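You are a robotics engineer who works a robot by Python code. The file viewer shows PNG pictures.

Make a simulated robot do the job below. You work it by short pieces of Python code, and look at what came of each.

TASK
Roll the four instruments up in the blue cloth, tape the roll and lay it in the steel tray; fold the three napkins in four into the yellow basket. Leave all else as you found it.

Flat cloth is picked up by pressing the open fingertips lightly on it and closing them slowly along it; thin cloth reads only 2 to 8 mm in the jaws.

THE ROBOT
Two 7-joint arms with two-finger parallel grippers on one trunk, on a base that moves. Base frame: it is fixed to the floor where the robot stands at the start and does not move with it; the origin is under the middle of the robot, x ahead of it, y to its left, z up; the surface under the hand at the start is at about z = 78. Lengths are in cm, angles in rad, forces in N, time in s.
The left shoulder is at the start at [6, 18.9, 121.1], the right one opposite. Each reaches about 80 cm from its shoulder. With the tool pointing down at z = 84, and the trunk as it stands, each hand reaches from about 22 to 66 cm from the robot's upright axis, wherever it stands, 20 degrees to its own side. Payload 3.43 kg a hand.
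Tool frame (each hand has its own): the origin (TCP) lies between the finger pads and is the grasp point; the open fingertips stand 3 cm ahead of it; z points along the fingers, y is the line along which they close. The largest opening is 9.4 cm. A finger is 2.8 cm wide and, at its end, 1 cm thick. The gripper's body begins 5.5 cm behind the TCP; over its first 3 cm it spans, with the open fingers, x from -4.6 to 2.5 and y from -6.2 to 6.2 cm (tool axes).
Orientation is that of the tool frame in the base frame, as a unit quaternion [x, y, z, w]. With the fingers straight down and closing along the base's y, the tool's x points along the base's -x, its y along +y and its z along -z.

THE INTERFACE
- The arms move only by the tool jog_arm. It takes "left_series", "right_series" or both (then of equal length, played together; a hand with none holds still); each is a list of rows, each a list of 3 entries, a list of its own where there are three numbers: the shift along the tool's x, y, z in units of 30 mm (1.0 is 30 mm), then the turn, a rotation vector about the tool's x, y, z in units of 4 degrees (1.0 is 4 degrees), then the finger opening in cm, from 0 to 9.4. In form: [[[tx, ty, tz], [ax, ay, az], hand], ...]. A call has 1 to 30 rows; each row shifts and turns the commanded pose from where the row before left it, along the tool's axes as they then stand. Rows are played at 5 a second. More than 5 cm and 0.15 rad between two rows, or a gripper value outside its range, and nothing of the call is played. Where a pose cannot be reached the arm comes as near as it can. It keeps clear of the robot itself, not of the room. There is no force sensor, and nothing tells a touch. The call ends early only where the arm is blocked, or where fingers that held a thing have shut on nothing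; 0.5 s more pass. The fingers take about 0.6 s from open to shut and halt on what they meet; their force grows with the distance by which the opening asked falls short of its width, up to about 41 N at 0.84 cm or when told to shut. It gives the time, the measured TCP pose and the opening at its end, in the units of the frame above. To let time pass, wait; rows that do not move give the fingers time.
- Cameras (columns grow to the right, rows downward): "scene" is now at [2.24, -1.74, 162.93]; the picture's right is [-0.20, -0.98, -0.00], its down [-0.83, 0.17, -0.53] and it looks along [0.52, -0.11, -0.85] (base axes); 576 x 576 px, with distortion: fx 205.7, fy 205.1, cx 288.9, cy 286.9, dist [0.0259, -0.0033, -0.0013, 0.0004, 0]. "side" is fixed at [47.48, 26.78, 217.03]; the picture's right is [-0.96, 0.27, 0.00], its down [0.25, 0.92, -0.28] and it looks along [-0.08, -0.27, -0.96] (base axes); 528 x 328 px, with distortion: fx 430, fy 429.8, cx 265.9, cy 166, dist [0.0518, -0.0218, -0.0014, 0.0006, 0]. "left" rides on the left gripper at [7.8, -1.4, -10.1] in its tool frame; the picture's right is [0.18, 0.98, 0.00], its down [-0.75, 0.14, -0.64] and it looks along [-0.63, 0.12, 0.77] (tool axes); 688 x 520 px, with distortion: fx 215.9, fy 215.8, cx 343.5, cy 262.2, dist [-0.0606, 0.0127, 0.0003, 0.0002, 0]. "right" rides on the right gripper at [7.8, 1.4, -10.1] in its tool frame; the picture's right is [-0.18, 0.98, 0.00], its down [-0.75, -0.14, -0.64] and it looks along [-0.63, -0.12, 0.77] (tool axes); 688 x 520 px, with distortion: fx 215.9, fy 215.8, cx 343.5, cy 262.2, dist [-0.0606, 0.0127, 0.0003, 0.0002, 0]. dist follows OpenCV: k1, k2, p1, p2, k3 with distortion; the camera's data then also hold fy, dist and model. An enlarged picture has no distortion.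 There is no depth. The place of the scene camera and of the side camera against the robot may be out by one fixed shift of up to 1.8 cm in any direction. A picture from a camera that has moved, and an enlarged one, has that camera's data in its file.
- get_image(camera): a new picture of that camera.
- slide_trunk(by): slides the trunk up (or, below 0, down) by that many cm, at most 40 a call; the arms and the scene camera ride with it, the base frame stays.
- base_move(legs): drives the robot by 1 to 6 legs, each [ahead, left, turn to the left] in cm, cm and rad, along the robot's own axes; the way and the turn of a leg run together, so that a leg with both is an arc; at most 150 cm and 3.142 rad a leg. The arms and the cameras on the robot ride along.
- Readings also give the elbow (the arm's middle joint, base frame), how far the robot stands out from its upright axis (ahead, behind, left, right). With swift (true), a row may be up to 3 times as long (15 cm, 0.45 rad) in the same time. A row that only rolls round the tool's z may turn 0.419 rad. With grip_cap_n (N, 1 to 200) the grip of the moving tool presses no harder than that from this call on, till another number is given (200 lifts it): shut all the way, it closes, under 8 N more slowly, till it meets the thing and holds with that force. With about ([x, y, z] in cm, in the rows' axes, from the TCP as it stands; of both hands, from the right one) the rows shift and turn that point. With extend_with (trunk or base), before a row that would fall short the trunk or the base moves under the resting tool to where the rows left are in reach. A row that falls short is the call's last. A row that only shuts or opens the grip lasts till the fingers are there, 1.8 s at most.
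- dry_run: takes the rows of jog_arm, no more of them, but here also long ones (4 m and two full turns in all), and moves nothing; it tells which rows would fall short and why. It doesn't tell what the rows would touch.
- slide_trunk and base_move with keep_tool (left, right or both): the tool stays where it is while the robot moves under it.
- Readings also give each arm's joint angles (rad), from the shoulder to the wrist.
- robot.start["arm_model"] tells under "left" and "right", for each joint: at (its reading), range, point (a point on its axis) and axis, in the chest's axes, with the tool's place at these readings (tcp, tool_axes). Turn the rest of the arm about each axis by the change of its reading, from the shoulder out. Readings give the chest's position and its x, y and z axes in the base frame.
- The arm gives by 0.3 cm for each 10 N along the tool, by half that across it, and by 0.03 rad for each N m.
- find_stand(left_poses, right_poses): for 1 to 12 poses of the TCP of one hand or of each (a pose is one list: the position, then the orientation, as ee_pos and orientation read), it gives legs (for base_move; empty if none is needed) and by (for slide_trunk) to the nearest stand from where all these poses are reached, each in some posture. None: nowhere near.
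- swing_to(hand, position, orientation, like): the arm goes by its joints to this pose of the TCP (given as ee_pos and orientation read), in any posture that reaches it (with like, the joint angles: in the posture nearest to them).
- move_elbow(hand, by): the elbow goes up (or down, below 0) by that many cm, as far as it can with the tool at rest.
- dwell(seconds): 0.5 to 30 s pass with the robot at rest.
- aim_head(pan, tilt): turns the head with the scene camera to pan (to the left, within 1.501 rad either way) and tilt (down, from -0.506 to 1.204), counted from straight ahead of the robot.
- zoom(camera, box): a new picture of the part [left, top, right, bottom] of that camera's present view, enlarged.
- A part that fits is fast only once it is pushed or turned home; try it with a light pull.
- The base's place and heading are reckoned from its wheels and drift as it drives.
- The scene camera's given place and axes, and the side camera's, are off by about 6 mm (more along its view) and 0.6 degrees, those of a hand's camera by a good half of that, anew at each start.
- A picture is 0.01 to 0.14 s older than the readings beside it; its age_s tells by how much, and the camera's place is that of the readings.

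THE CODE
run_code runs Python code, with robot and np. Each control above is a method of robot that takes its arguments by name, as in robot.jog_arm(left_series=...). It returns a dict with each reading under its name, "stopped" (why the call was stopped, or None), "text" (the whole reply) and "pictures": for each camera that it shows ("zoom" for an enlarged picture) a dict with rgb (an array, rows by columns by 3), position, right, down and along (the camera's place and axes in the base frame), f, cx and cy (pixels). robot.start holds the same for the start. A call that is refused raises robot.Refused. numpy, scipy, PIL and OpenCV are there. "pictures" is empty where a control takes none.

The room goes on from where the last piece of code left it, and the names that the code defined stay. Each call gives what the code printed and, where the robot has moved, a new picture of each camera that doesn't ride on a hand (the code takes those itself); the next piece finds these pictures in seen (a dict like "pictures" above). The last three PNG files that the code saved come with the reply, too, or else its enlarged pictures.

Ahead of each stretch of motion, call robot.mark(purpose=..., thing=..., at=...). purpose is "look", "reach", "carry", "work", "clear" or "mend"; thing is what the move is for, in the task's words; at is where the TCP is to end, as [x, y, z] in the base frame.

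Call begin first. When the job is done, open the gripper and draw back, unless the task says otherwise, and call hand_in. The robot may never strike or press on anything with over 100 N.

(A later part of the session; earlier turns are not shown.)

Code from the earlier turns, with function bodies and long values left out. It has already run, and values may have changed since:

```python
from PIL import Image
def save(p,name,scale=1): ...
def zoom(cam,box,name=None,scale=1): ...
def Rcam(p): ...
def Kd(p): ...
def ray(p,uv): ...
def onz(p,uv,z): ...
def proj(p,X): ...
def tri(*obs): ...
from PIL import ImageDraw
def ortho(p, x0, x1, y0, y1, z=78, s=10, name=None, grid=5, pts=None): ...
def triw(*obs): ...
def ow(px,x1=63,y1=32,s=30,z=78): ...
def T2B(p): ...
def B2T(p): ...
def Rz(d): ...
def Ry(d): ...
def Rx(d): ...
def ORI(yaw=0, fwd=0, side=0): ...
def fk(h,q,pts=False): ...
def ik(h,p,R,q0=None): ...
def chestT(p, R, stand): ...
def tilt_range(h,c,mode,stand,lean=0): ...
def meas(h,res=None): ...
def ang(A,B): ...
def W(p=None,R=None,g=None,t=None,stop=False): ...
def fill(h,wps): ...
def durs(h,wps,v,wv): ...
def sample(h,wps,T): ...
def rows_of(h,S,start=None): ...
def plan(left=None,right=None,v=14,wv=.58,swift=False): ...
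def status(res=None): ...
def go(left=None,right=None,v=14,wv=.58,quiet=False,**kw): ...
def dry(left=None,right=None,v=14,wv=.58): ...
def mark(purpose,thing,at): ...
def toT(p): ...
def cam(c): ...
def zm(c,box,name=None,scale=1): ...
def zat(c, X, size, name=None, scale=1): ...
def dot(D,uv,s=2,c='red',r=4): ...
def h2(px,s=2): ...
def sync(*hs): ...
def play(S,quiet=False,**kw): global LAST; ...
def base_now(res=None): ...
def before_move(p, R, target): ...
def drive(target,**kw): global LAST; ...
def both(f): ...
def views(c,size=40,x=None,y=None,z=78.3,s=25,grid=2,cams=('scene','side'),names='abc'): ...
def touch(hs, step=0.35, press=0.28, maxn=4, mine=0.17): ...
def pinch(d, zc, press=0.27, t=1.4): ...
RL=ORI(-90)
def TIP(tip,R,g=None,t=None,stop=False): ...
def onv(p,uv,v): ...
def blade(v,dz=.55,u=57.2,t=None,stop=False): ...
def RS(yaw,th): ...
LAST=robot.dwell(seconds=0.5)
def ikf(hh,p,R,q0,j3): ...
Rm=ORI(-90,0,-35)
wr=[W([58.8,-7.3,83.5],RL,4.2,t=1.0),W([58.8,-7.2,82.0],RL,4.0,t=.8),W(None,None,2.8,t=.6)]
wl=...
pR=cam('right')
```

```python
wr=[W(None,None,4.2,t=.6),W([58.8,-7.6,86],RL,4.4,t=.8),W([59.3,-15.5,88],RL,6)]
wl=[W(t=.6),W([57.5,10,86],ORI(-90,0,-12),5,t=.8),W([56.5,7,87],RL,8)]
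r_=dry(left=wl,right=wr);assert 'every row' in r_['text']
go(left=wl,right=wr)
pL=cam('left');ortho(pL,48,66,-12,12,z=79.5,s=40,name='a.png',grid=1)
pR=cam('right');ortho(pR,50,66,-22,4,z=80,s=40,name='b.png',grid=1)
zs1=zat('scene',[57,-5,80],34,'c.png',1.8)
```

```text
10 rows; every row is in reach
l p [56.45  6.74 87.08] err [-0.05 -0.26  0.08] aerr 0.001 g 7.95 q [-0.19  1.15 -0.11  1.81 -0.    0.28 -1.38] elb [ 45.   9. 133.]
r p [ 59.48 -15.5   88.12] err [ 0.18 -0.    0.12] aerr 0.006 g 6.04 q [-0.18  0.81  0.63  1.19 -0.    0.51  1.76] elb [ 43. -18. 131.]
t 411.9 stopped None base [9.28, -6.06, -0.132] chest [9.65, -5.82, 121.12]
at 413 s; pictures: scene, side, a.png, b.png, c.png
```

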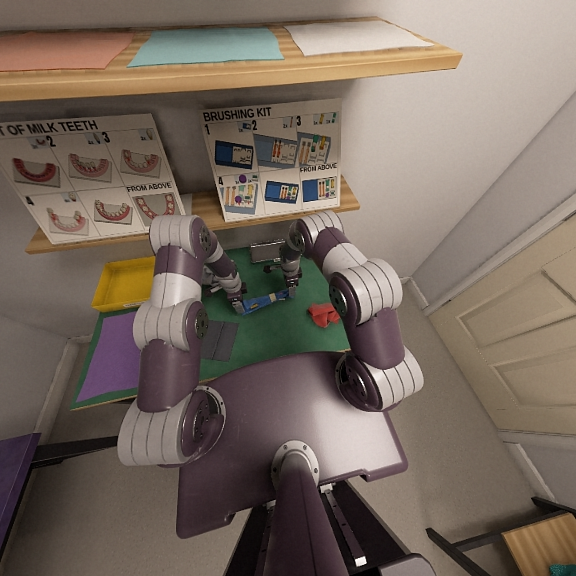

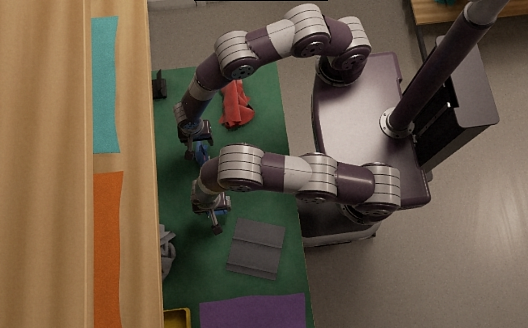

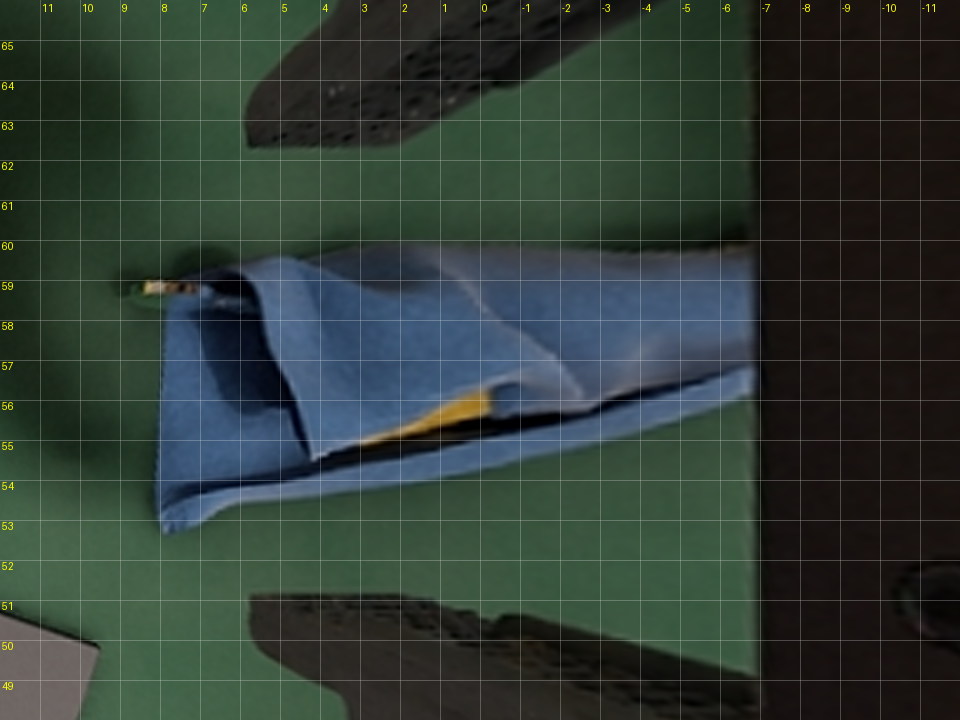

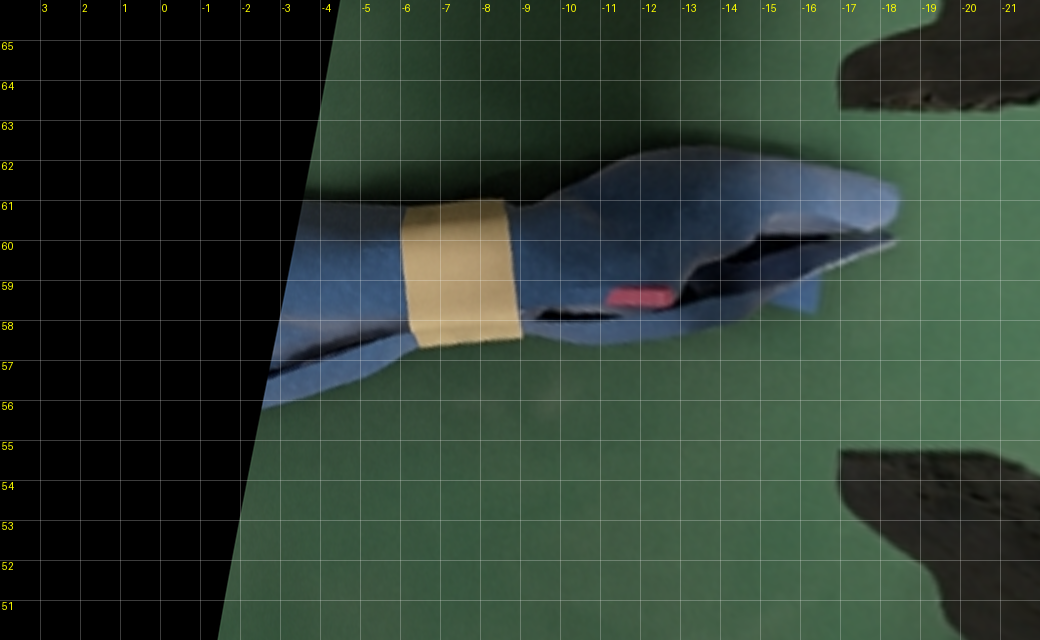

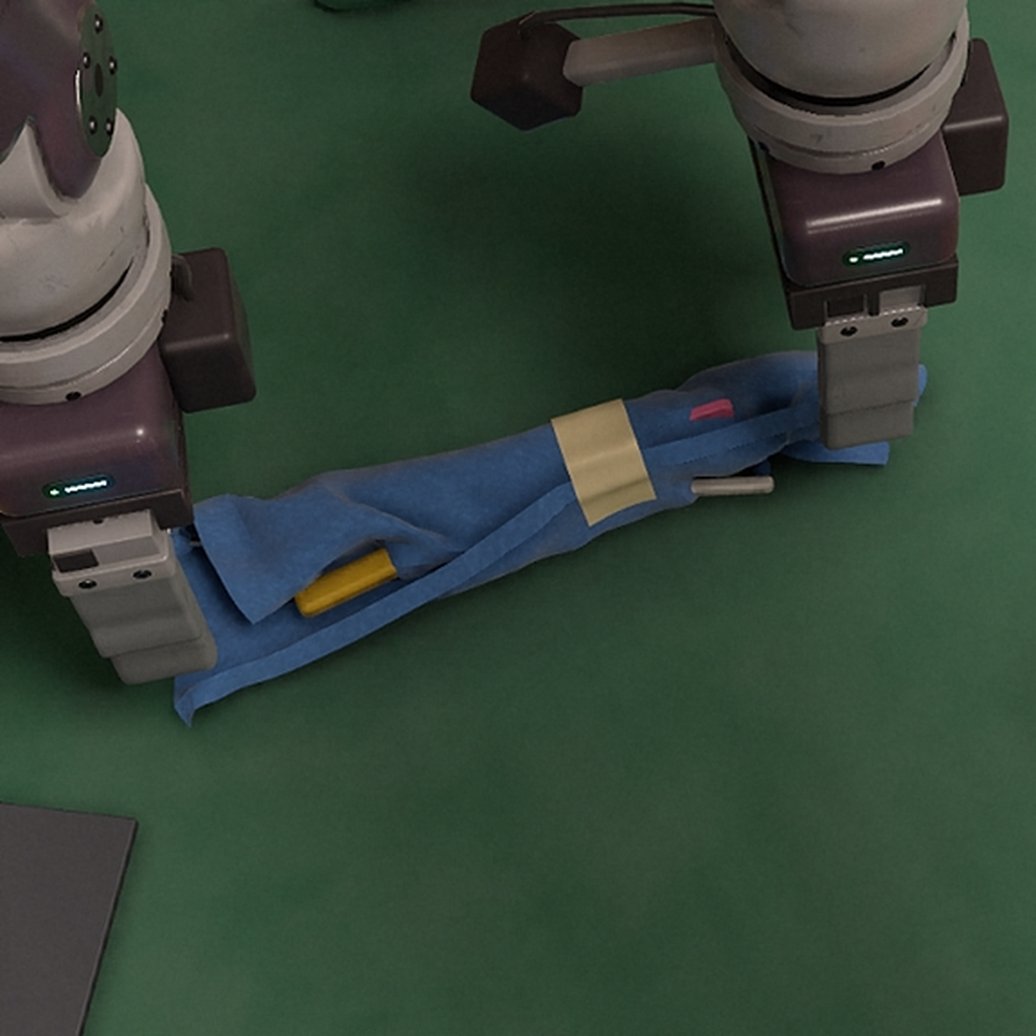

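```python
import time
for n,a,z in[('white tip',(773,486),79.0),('white root',(693,486),79.0),('pink end',(731,405),81.2),('right near corner',(886,460),78.7),('flap corner',(190,722),78.7)]:
    print(n,onz(zs1,h2(a,1.8),z).round(2))
zr1=zm('right',[200,40,460,300],'a.png',1.6)
zl1=zm('left',[270,130,420,300],'b.png',1.6)
```

```text
white tip [ 57.3 -13.4  79. ]
white root [ 57.84 -10.77  79.  ]
pink end [ 59.41 -12.42  81.2 ]
right near corner [ 57.68 -17.37  78.7 ]
flap corner [52.74  6.54 78.7 ]
at 413 s; pictures: a.png, b.png
```

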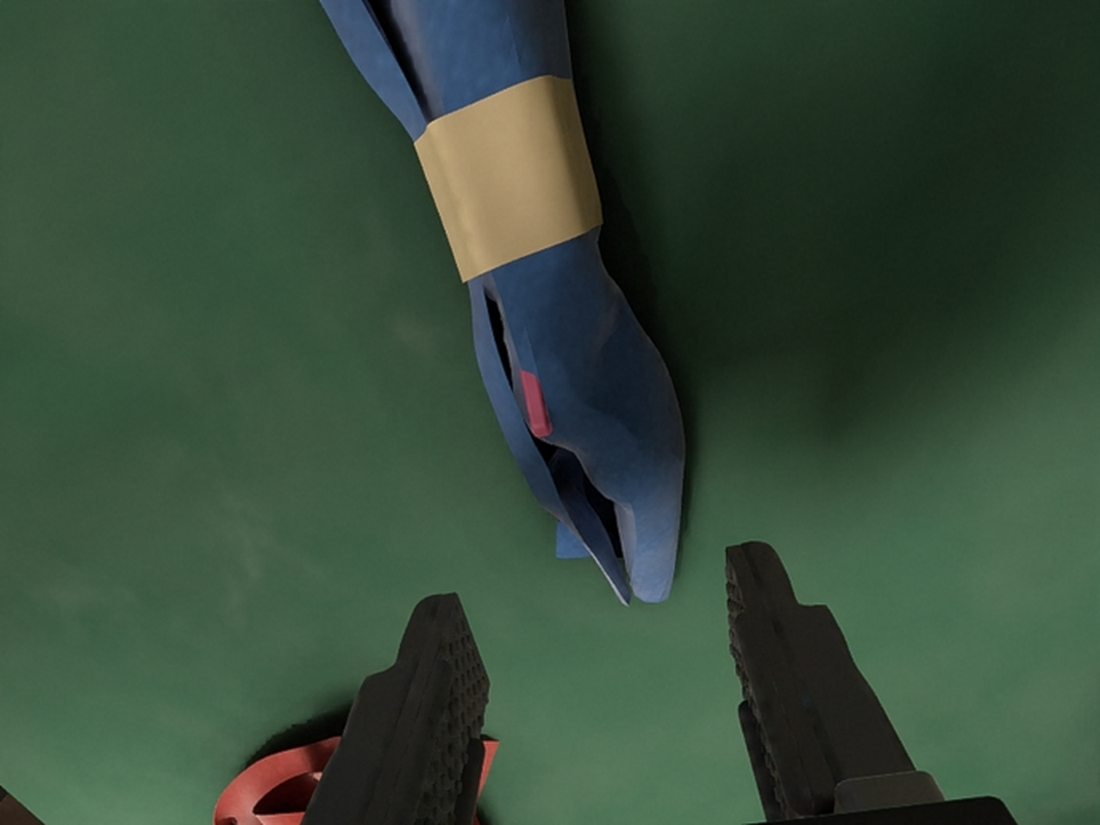

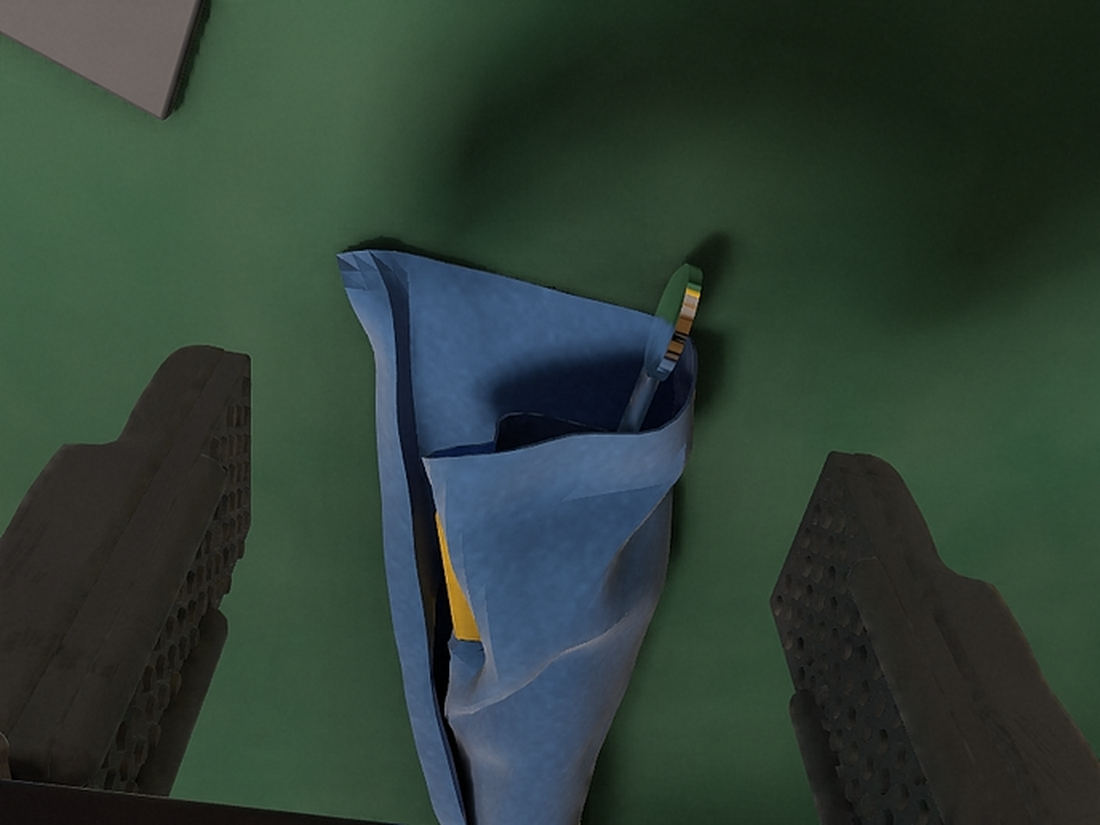

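```python
wl=[W([58.0,10.6,85],RL,1.5,t=1.0),W([58.3,10.9,81.4],RL,0,t=.8),W([58.3,10.5,81.3],RL,0,t=.6),W(t=1.6)]
wr=[W([56.5,-15.2,85],RL,1.5,t=1.0),W([56.2,-15.1,81.9],RL,0,t=.8),W([57.1,-14.8,81.85],RL,0,t=.6,stop=True),W([57.55,-12.1,81.85],RL,0,t=1.6)]
r_=dry(left=wl,right=wr);assert 'every row' in r_['text']
mark('mend','white brush and mirror into the roll',[57.5,-12.1,81.9])
go(left=wl,right=wr)
zl1=zm('left',[270,130,440,300],'a.png',1.4)
zr1=zm('right',[200,40,460,300],'b.png',1.4)
zs1=zat('scene',[57,-5,80],34,'c.png',1.8)
```

```text
20 rows; every row is in reach
l p [58.22 10.28 81.37] err [-0.08 -0.22  0.07] aerr 0.004 g 0.0 q [-0.1   1.32 -0.09  1.64  0.    0.27 -1.48] elb [ 47.  11. 127.]
r p [ 57.73 -12.06  81.97] err [0.18 0.04 0.12] aerr 0.014 g 0.0 q [-0.26  0.98  0.64  1.1  -0.    0.43  1.84] elb [ 44. -16. 126.]
t 417.4 stopped None base [9.28, -6.06, -0.132] chest [9.66, -5.79, 121.12]
at 418 s; pictures: scene, side, a.png, b.png, c.png
```

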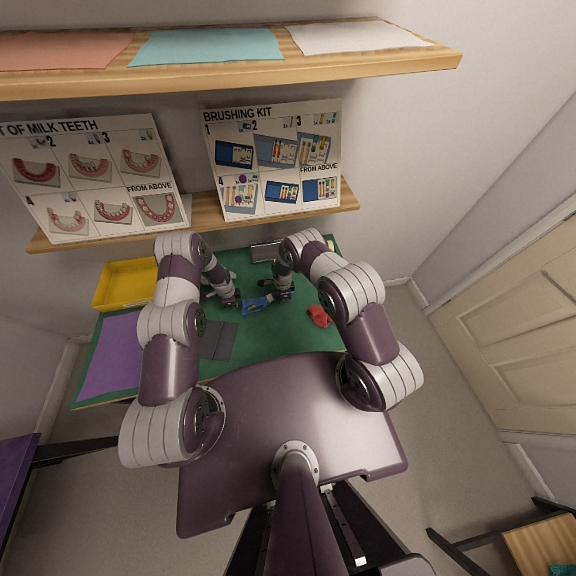

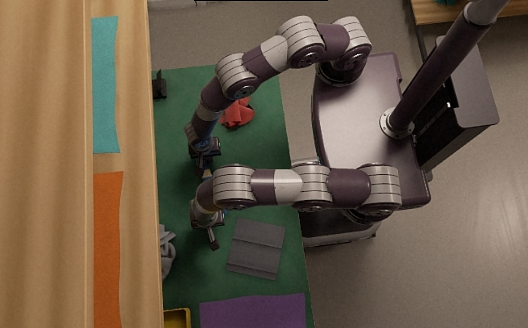

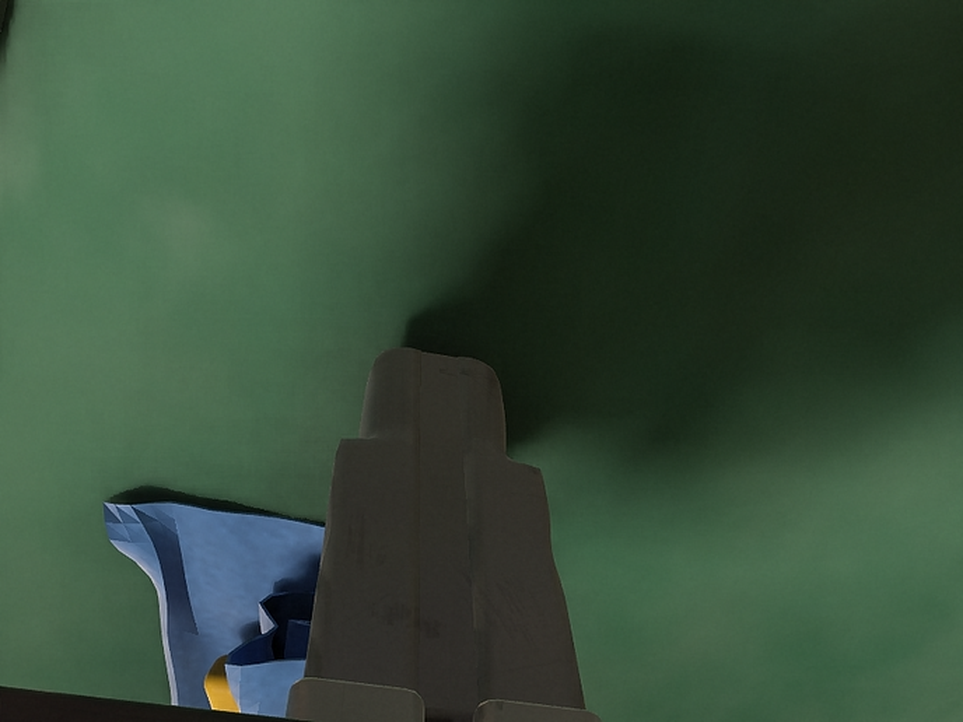

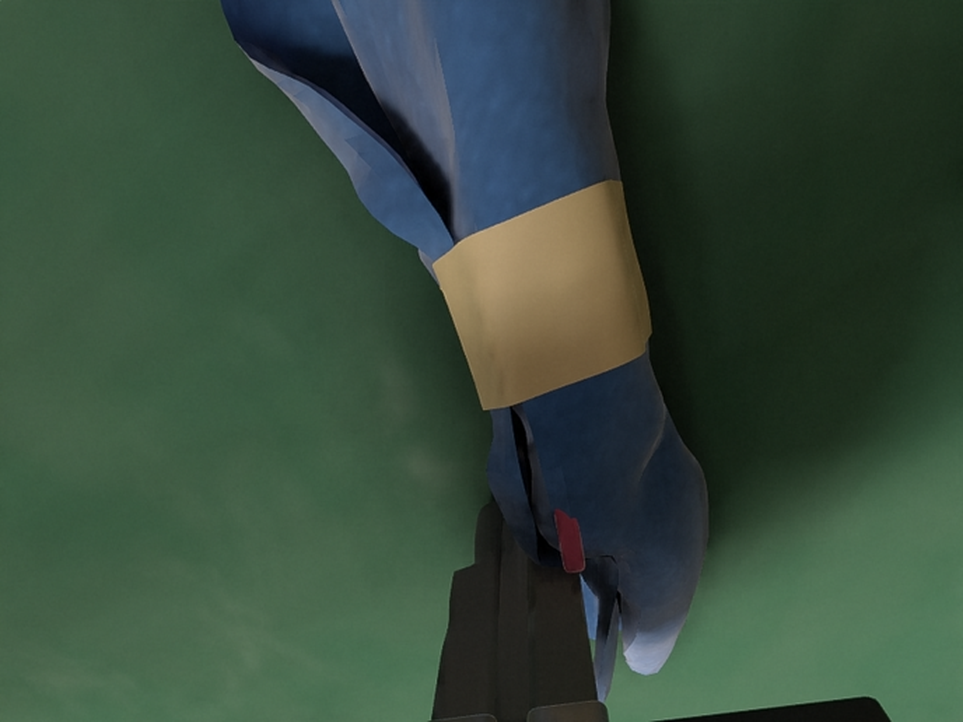

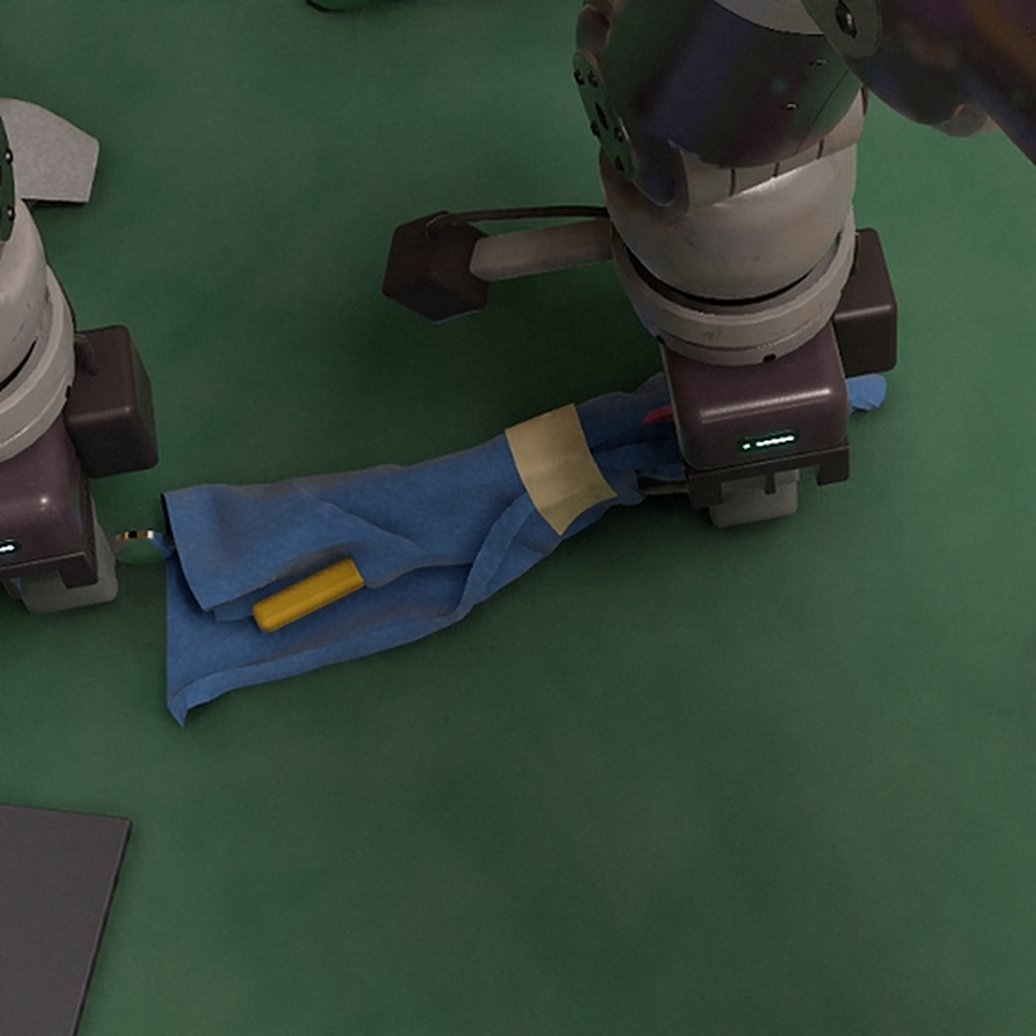

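```python
go(left=[W([58.2,7.5,81.3],RL,0,t=2.0,stop=True),W([58.2,10.5,81.6],RL,0,t=.8),W([57.5,10,86],RL,3,t=.8)])
zl1=zm('left',[270,130,440,300],'a.png',1.4)
zr1=zm('right',[200,40,460,300],'b.png',1.4)
zs1=zat('scene',[57,-5,80],34,'c.png',1.8)
```

```text
l p [57.46  9.8  86.09] err [-0.04 -0.2   0.09] aerr 0.006 g 3.04 q [-0.12  1.16 -0.07  1.75  0.01  0.29 -1.47] elb [ 46.  11. 132.]
r p [ 57.72 -12.06  81.94] err [0.17 0.04 0.09] aerr 0.012 g 0.0 q [-0.26  0.98  0.64  1.1  -0.    0.43  1.84] elb [ 44. -16. 126.]
t 422.4 stopped None base [9.28, -6.06, -0.132] chest [9.66, -5.79, 121.12]
at 424 s; pictures: scene, side, a.png, b.png, c.png
```

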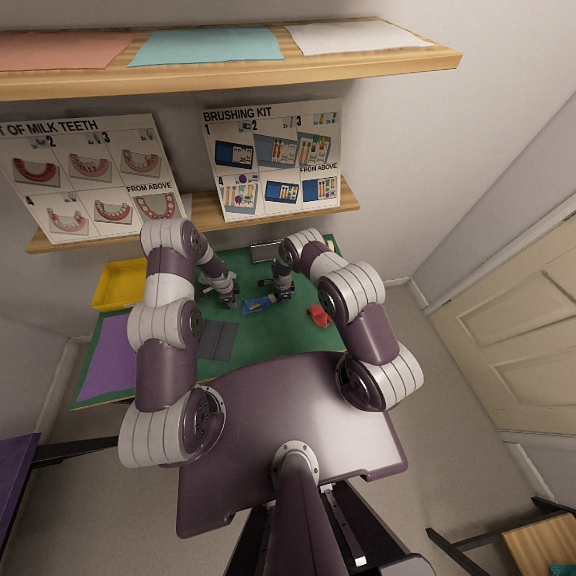

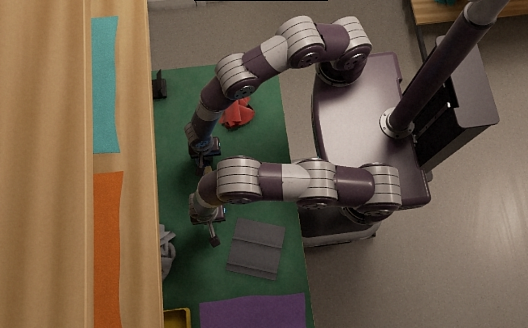

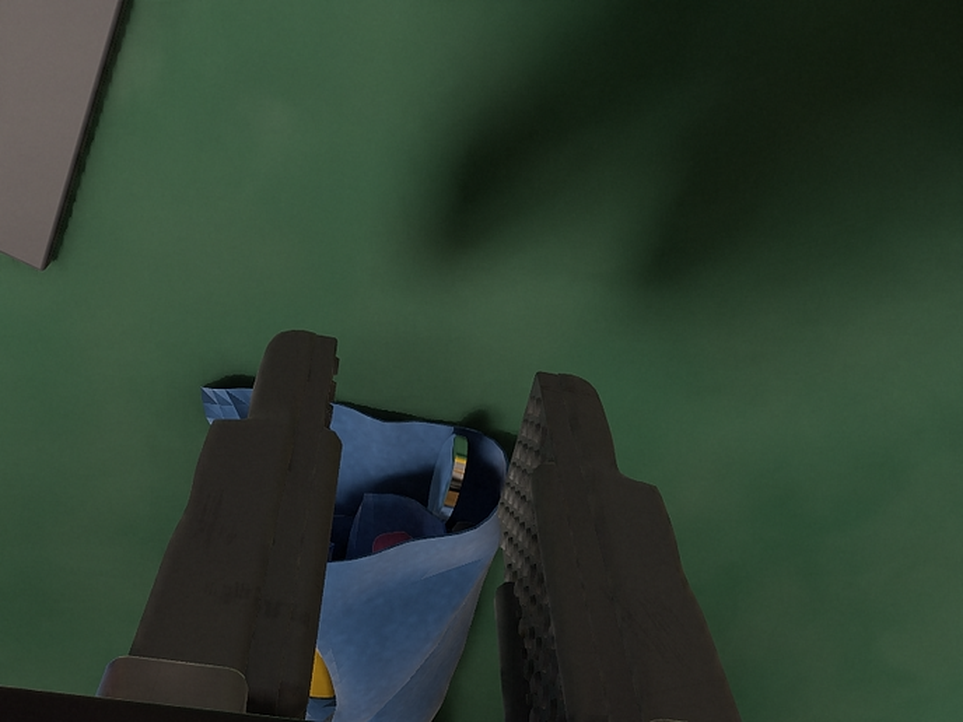

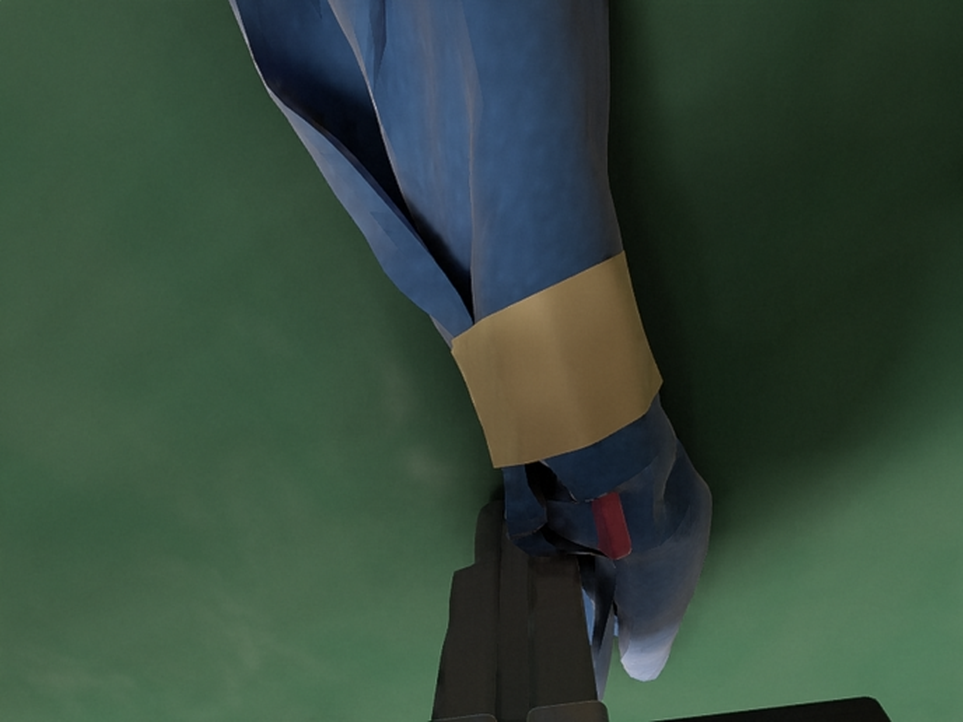

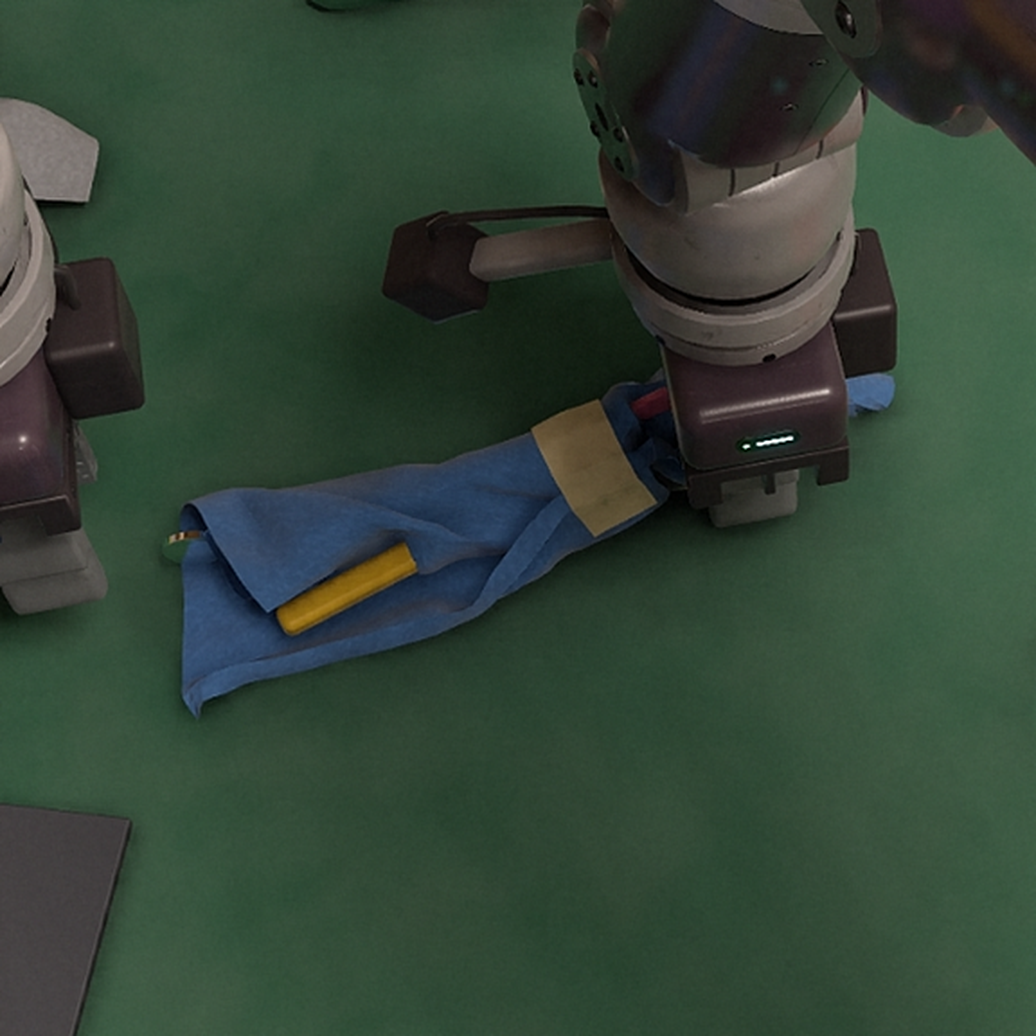

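```python
names=['zRt','zSt','zDt','zRa','zSa','zDa','zLa','zTs','pzs']
M=Image.new('RGB',(3*600,3*500))
for i,n in enumerate(names):
    im=Image.fromarray(globals()[n]['rgb']);im.thumbnail((600,500));M.paste(im,((i%3)*600,(i//3)*500));ImageDraw.Draw(M).text(((i%3)*600+3,(i//3)*500+3),n,fill=(255,255,0))
M.save('a.png')
import linecache
ks=sorted([k for k in linecache.cache if k.startswith('code')],key=lambda s:int(s[4:]) if s[4:].isdigit() else 0);print(len(ks),ks[:3],ks[-3:])
```

```text
123 ['code0', 'code1', 'code2'] ['code120', 'code121', 'code122']
at 424 s; pictures: a.png
```

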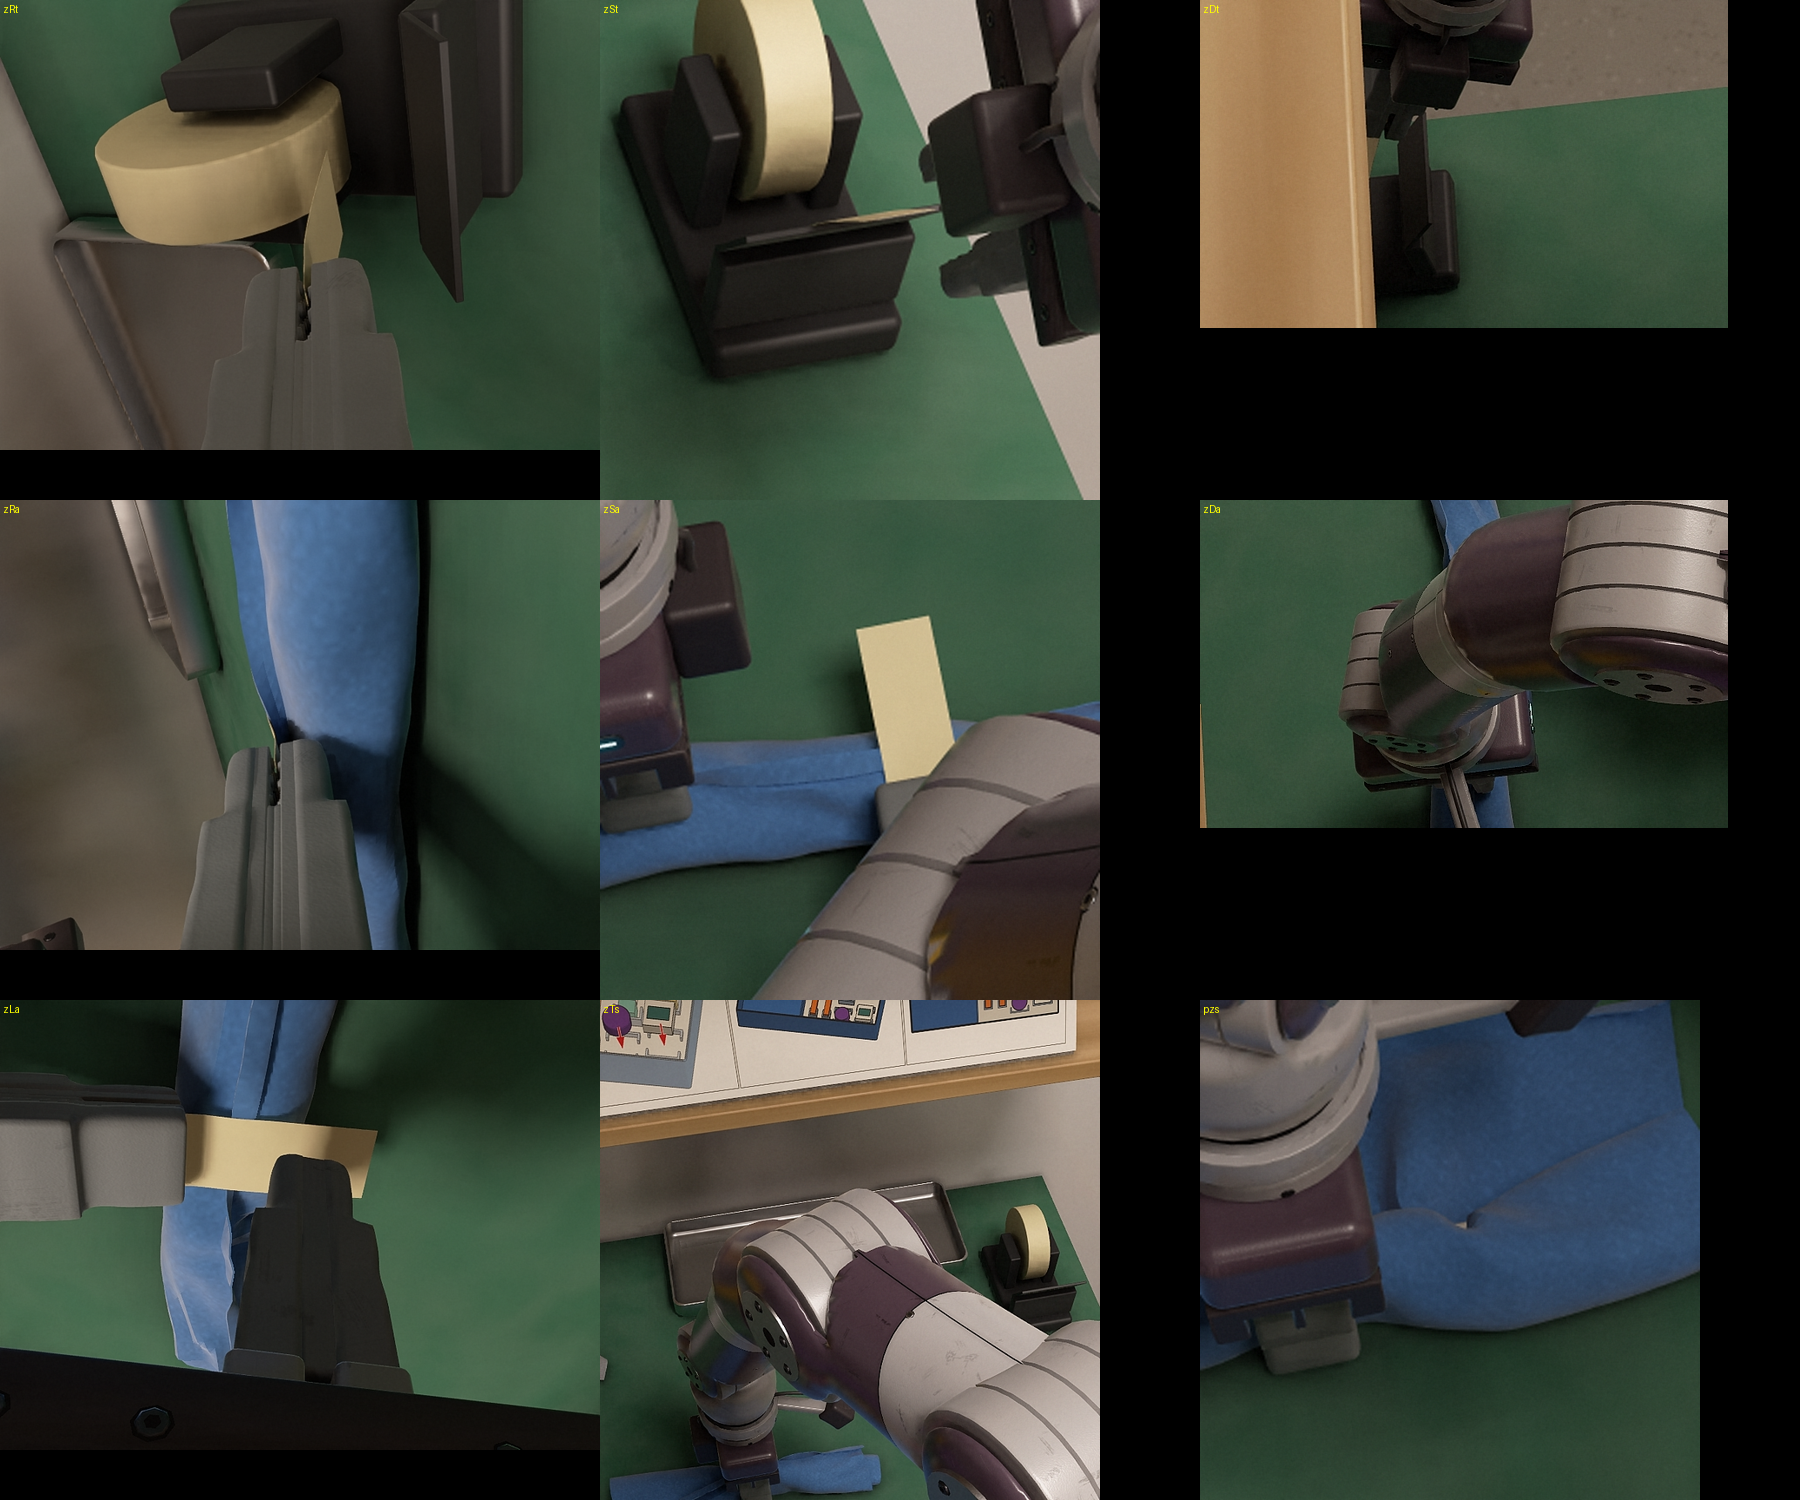

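```python
wl=[W(t=.6),W([58.0,8.6,85.5],RL,2.0,t=.8),W(t=.8)]
wr=[W([56.6,-13.2,82.2],RL,0,t=.6),W([57,-14.5,86],RL,3,t=.8),W([59.8,-15.8,87],RL,6,t=.8)]
mark('mend','right end of the blue cloth roll',[59.8,-15.8,87])
go(left=wl,right=wr)
pL=cam('left');ortho(pL,48,66,-10,14,z=79.3,s=40,name='a.png',grid=1)
pR=cam('right');ortho(pR,50,66,-22,4,z=80,s=40,name='b.png',grid=1)
zs1=zat('scene',[57,-5,80],34,'c.png',1.8)
```

```text
l p [57.95  8.35 85.59] err [-0.05 -0.25  0.09] aerr 0.003 g 1.95 q [-0.15  1.19 -0.07  1.71  0.01  0.31 -1.44] elb [ 46.  10. 131.]
r p [ 59.95 -15.82  87.06] err [ 0.15 -0.02  0.06] aerr 0.015 g 6.01 q [-0.17  0.86  0.61  1.16 -0.01  0.52  1.76] elb [ 44. -18. 130.]
t 426.7 stopped None base [9.28, -6.06, -0.132] chest [9.66, -5.81, 121.12]
at 427 s; pictures: scene, side, a.png, b.png, c.png
```

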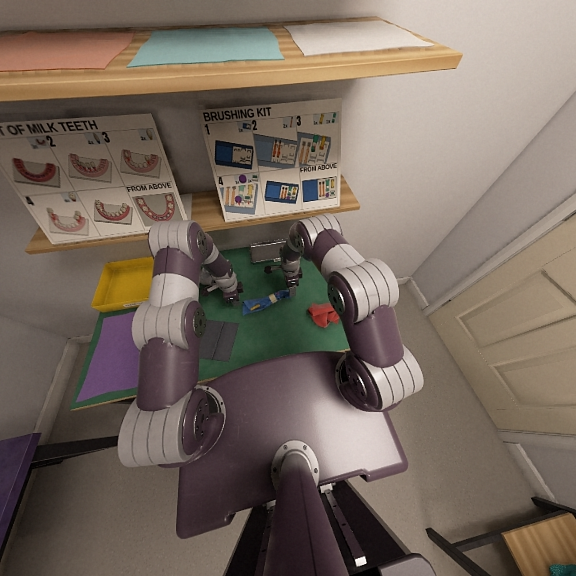

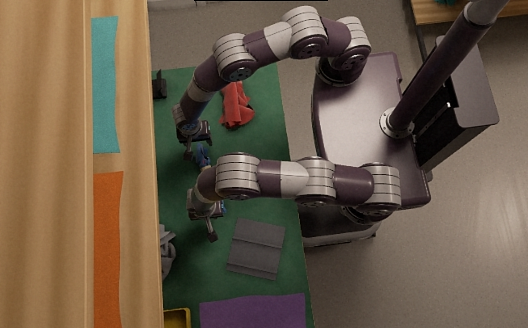

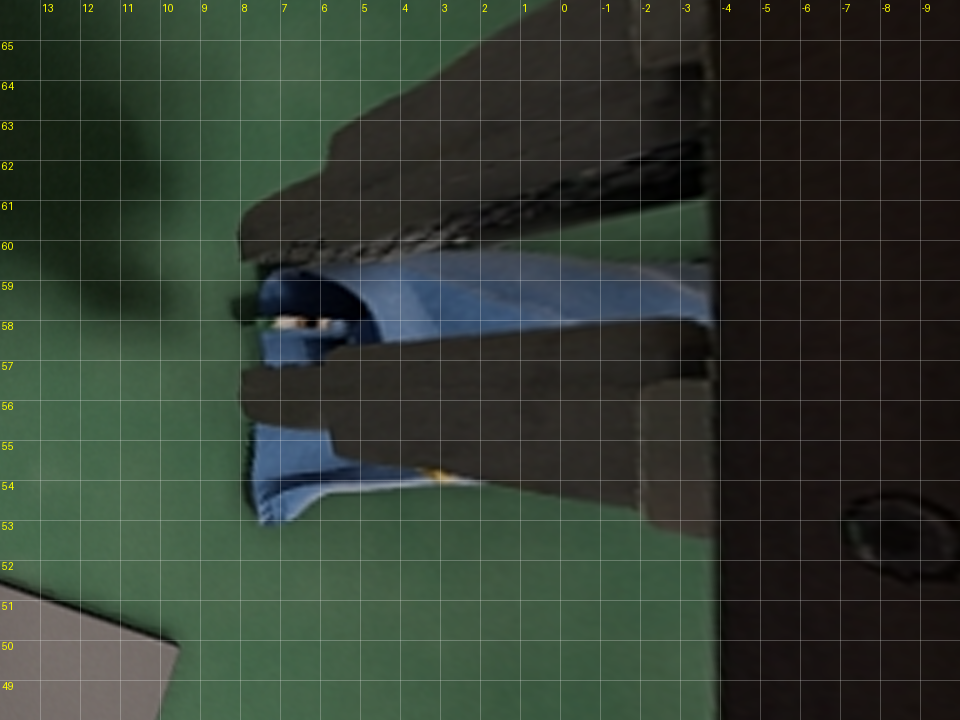

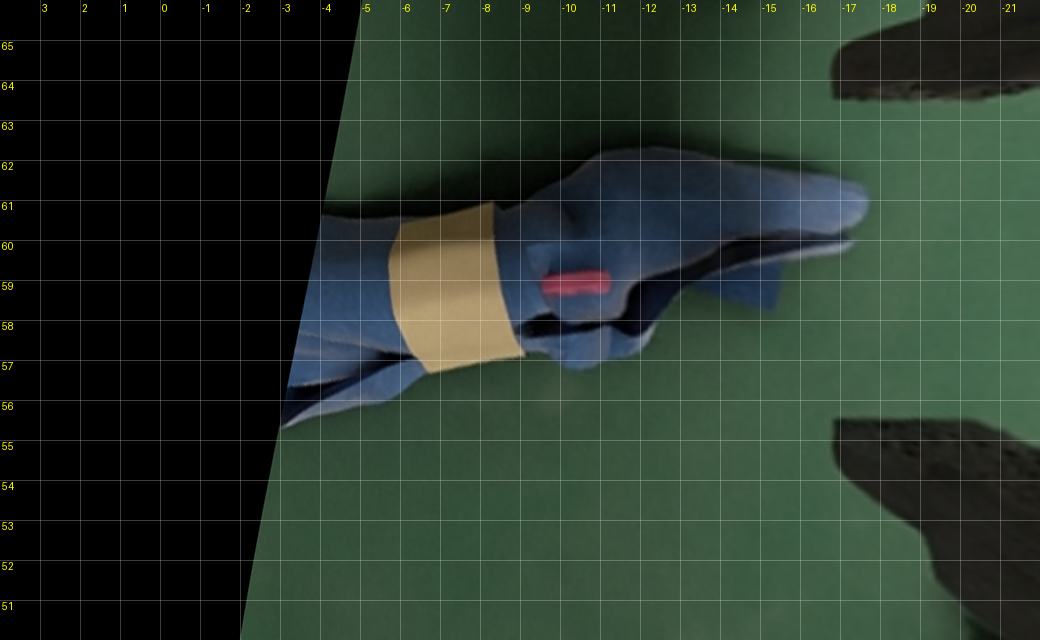

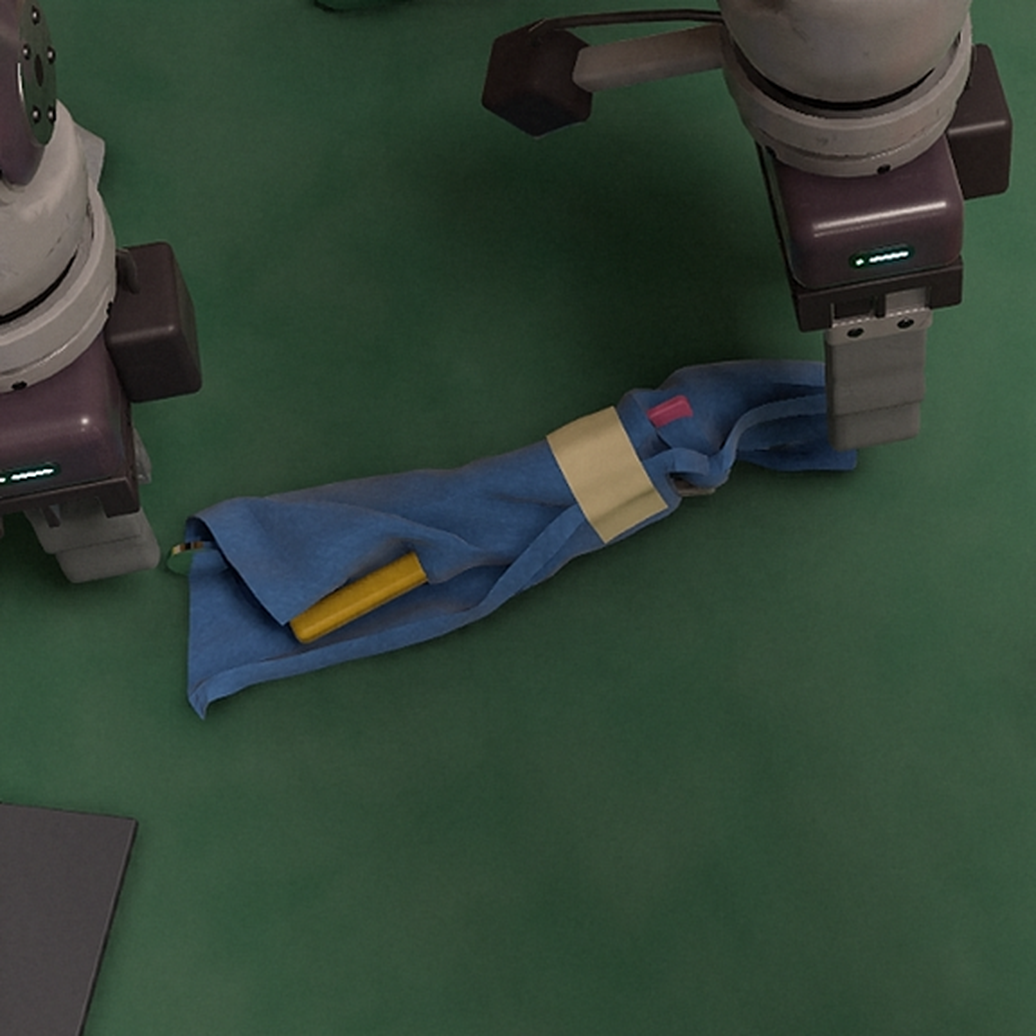

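```python
wl=[W([57.8,7.9,83],RL,1.3,t=.8),W([57.8,7.7,81.2],RL,1.3,t=.8,stop=True),W([58.0,7.7,81.2],RL,0,t=1.0),W(t=.4)]
wr=[W([59.8,-15.6,83.5],RL,5.4,t=.8),W([59.8,-15.6,81.75],RL,5.4,t=.8,stop=True),W(g=0,t=1.0),W(t=.4)]
mark('mend','mirror out of the roll',[58,14,81.6])
go(left=wl,right=wr)
if LAST['left_grip_width']>.1 and LAST['right_grip_width']>.1:
    go(left=[W([58.0,13.7,81.6],t=2.0)],right=[W([59.8,-16.4,82.0],t=2.0)])
zl1=zm('left',[250,130,440,310],'a.png',1.4)
pR=cam('right');ortho(pR,50,66,-22,4,z=80,s=40,name='b.png',grid=1)
zs1=zat('scene',[57,-1,80],40,'c.png',1.8)
```

```text
l p [57.96  7.44 81.32] err [-0.04 -0.26  0.12] aerr 0.006 g 0.36 q [-0.17  1.31 -0.05  1.61 -0.01  0.28 -1.4 ] elb [ 47.   9. 127.]
r p [ 59.9  -15.58  81.79] err [0.1  0.02 0.04] aerr 0.010 g 0.56 q [-0.17  1.02  0.6   1.06 -0.    0.47  1.75] elb [ 45. -18. 125.]
t 441.0 stopped None base [9.28, -6.06, -0.132] chest [9.67, -5.81, 121.12]
l p [57.99 13.5  81.65] err [-0.01 -0.2   0.05] aerr 0.004 g 0.36 q [-0.03  1.28 -0.03  1.63 -0.    0.27 -1.55] elb [ 47.  14. 128.]
r p [ 59.92 -16.4   82.04] err [0.12 0.   0.04] aerr 0.010 g 0.56 q [-0.15  1.01  0.61  1.06 -0.    0.47  1.73] elb [ 45. -19. 125.]
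t 443.3 stopped None base [9.28, -6.06, -0.132] chest [9.68, -5.78, 121.12]
at 445 s; pictures: scene, side, a.png, b.png, c.png
```

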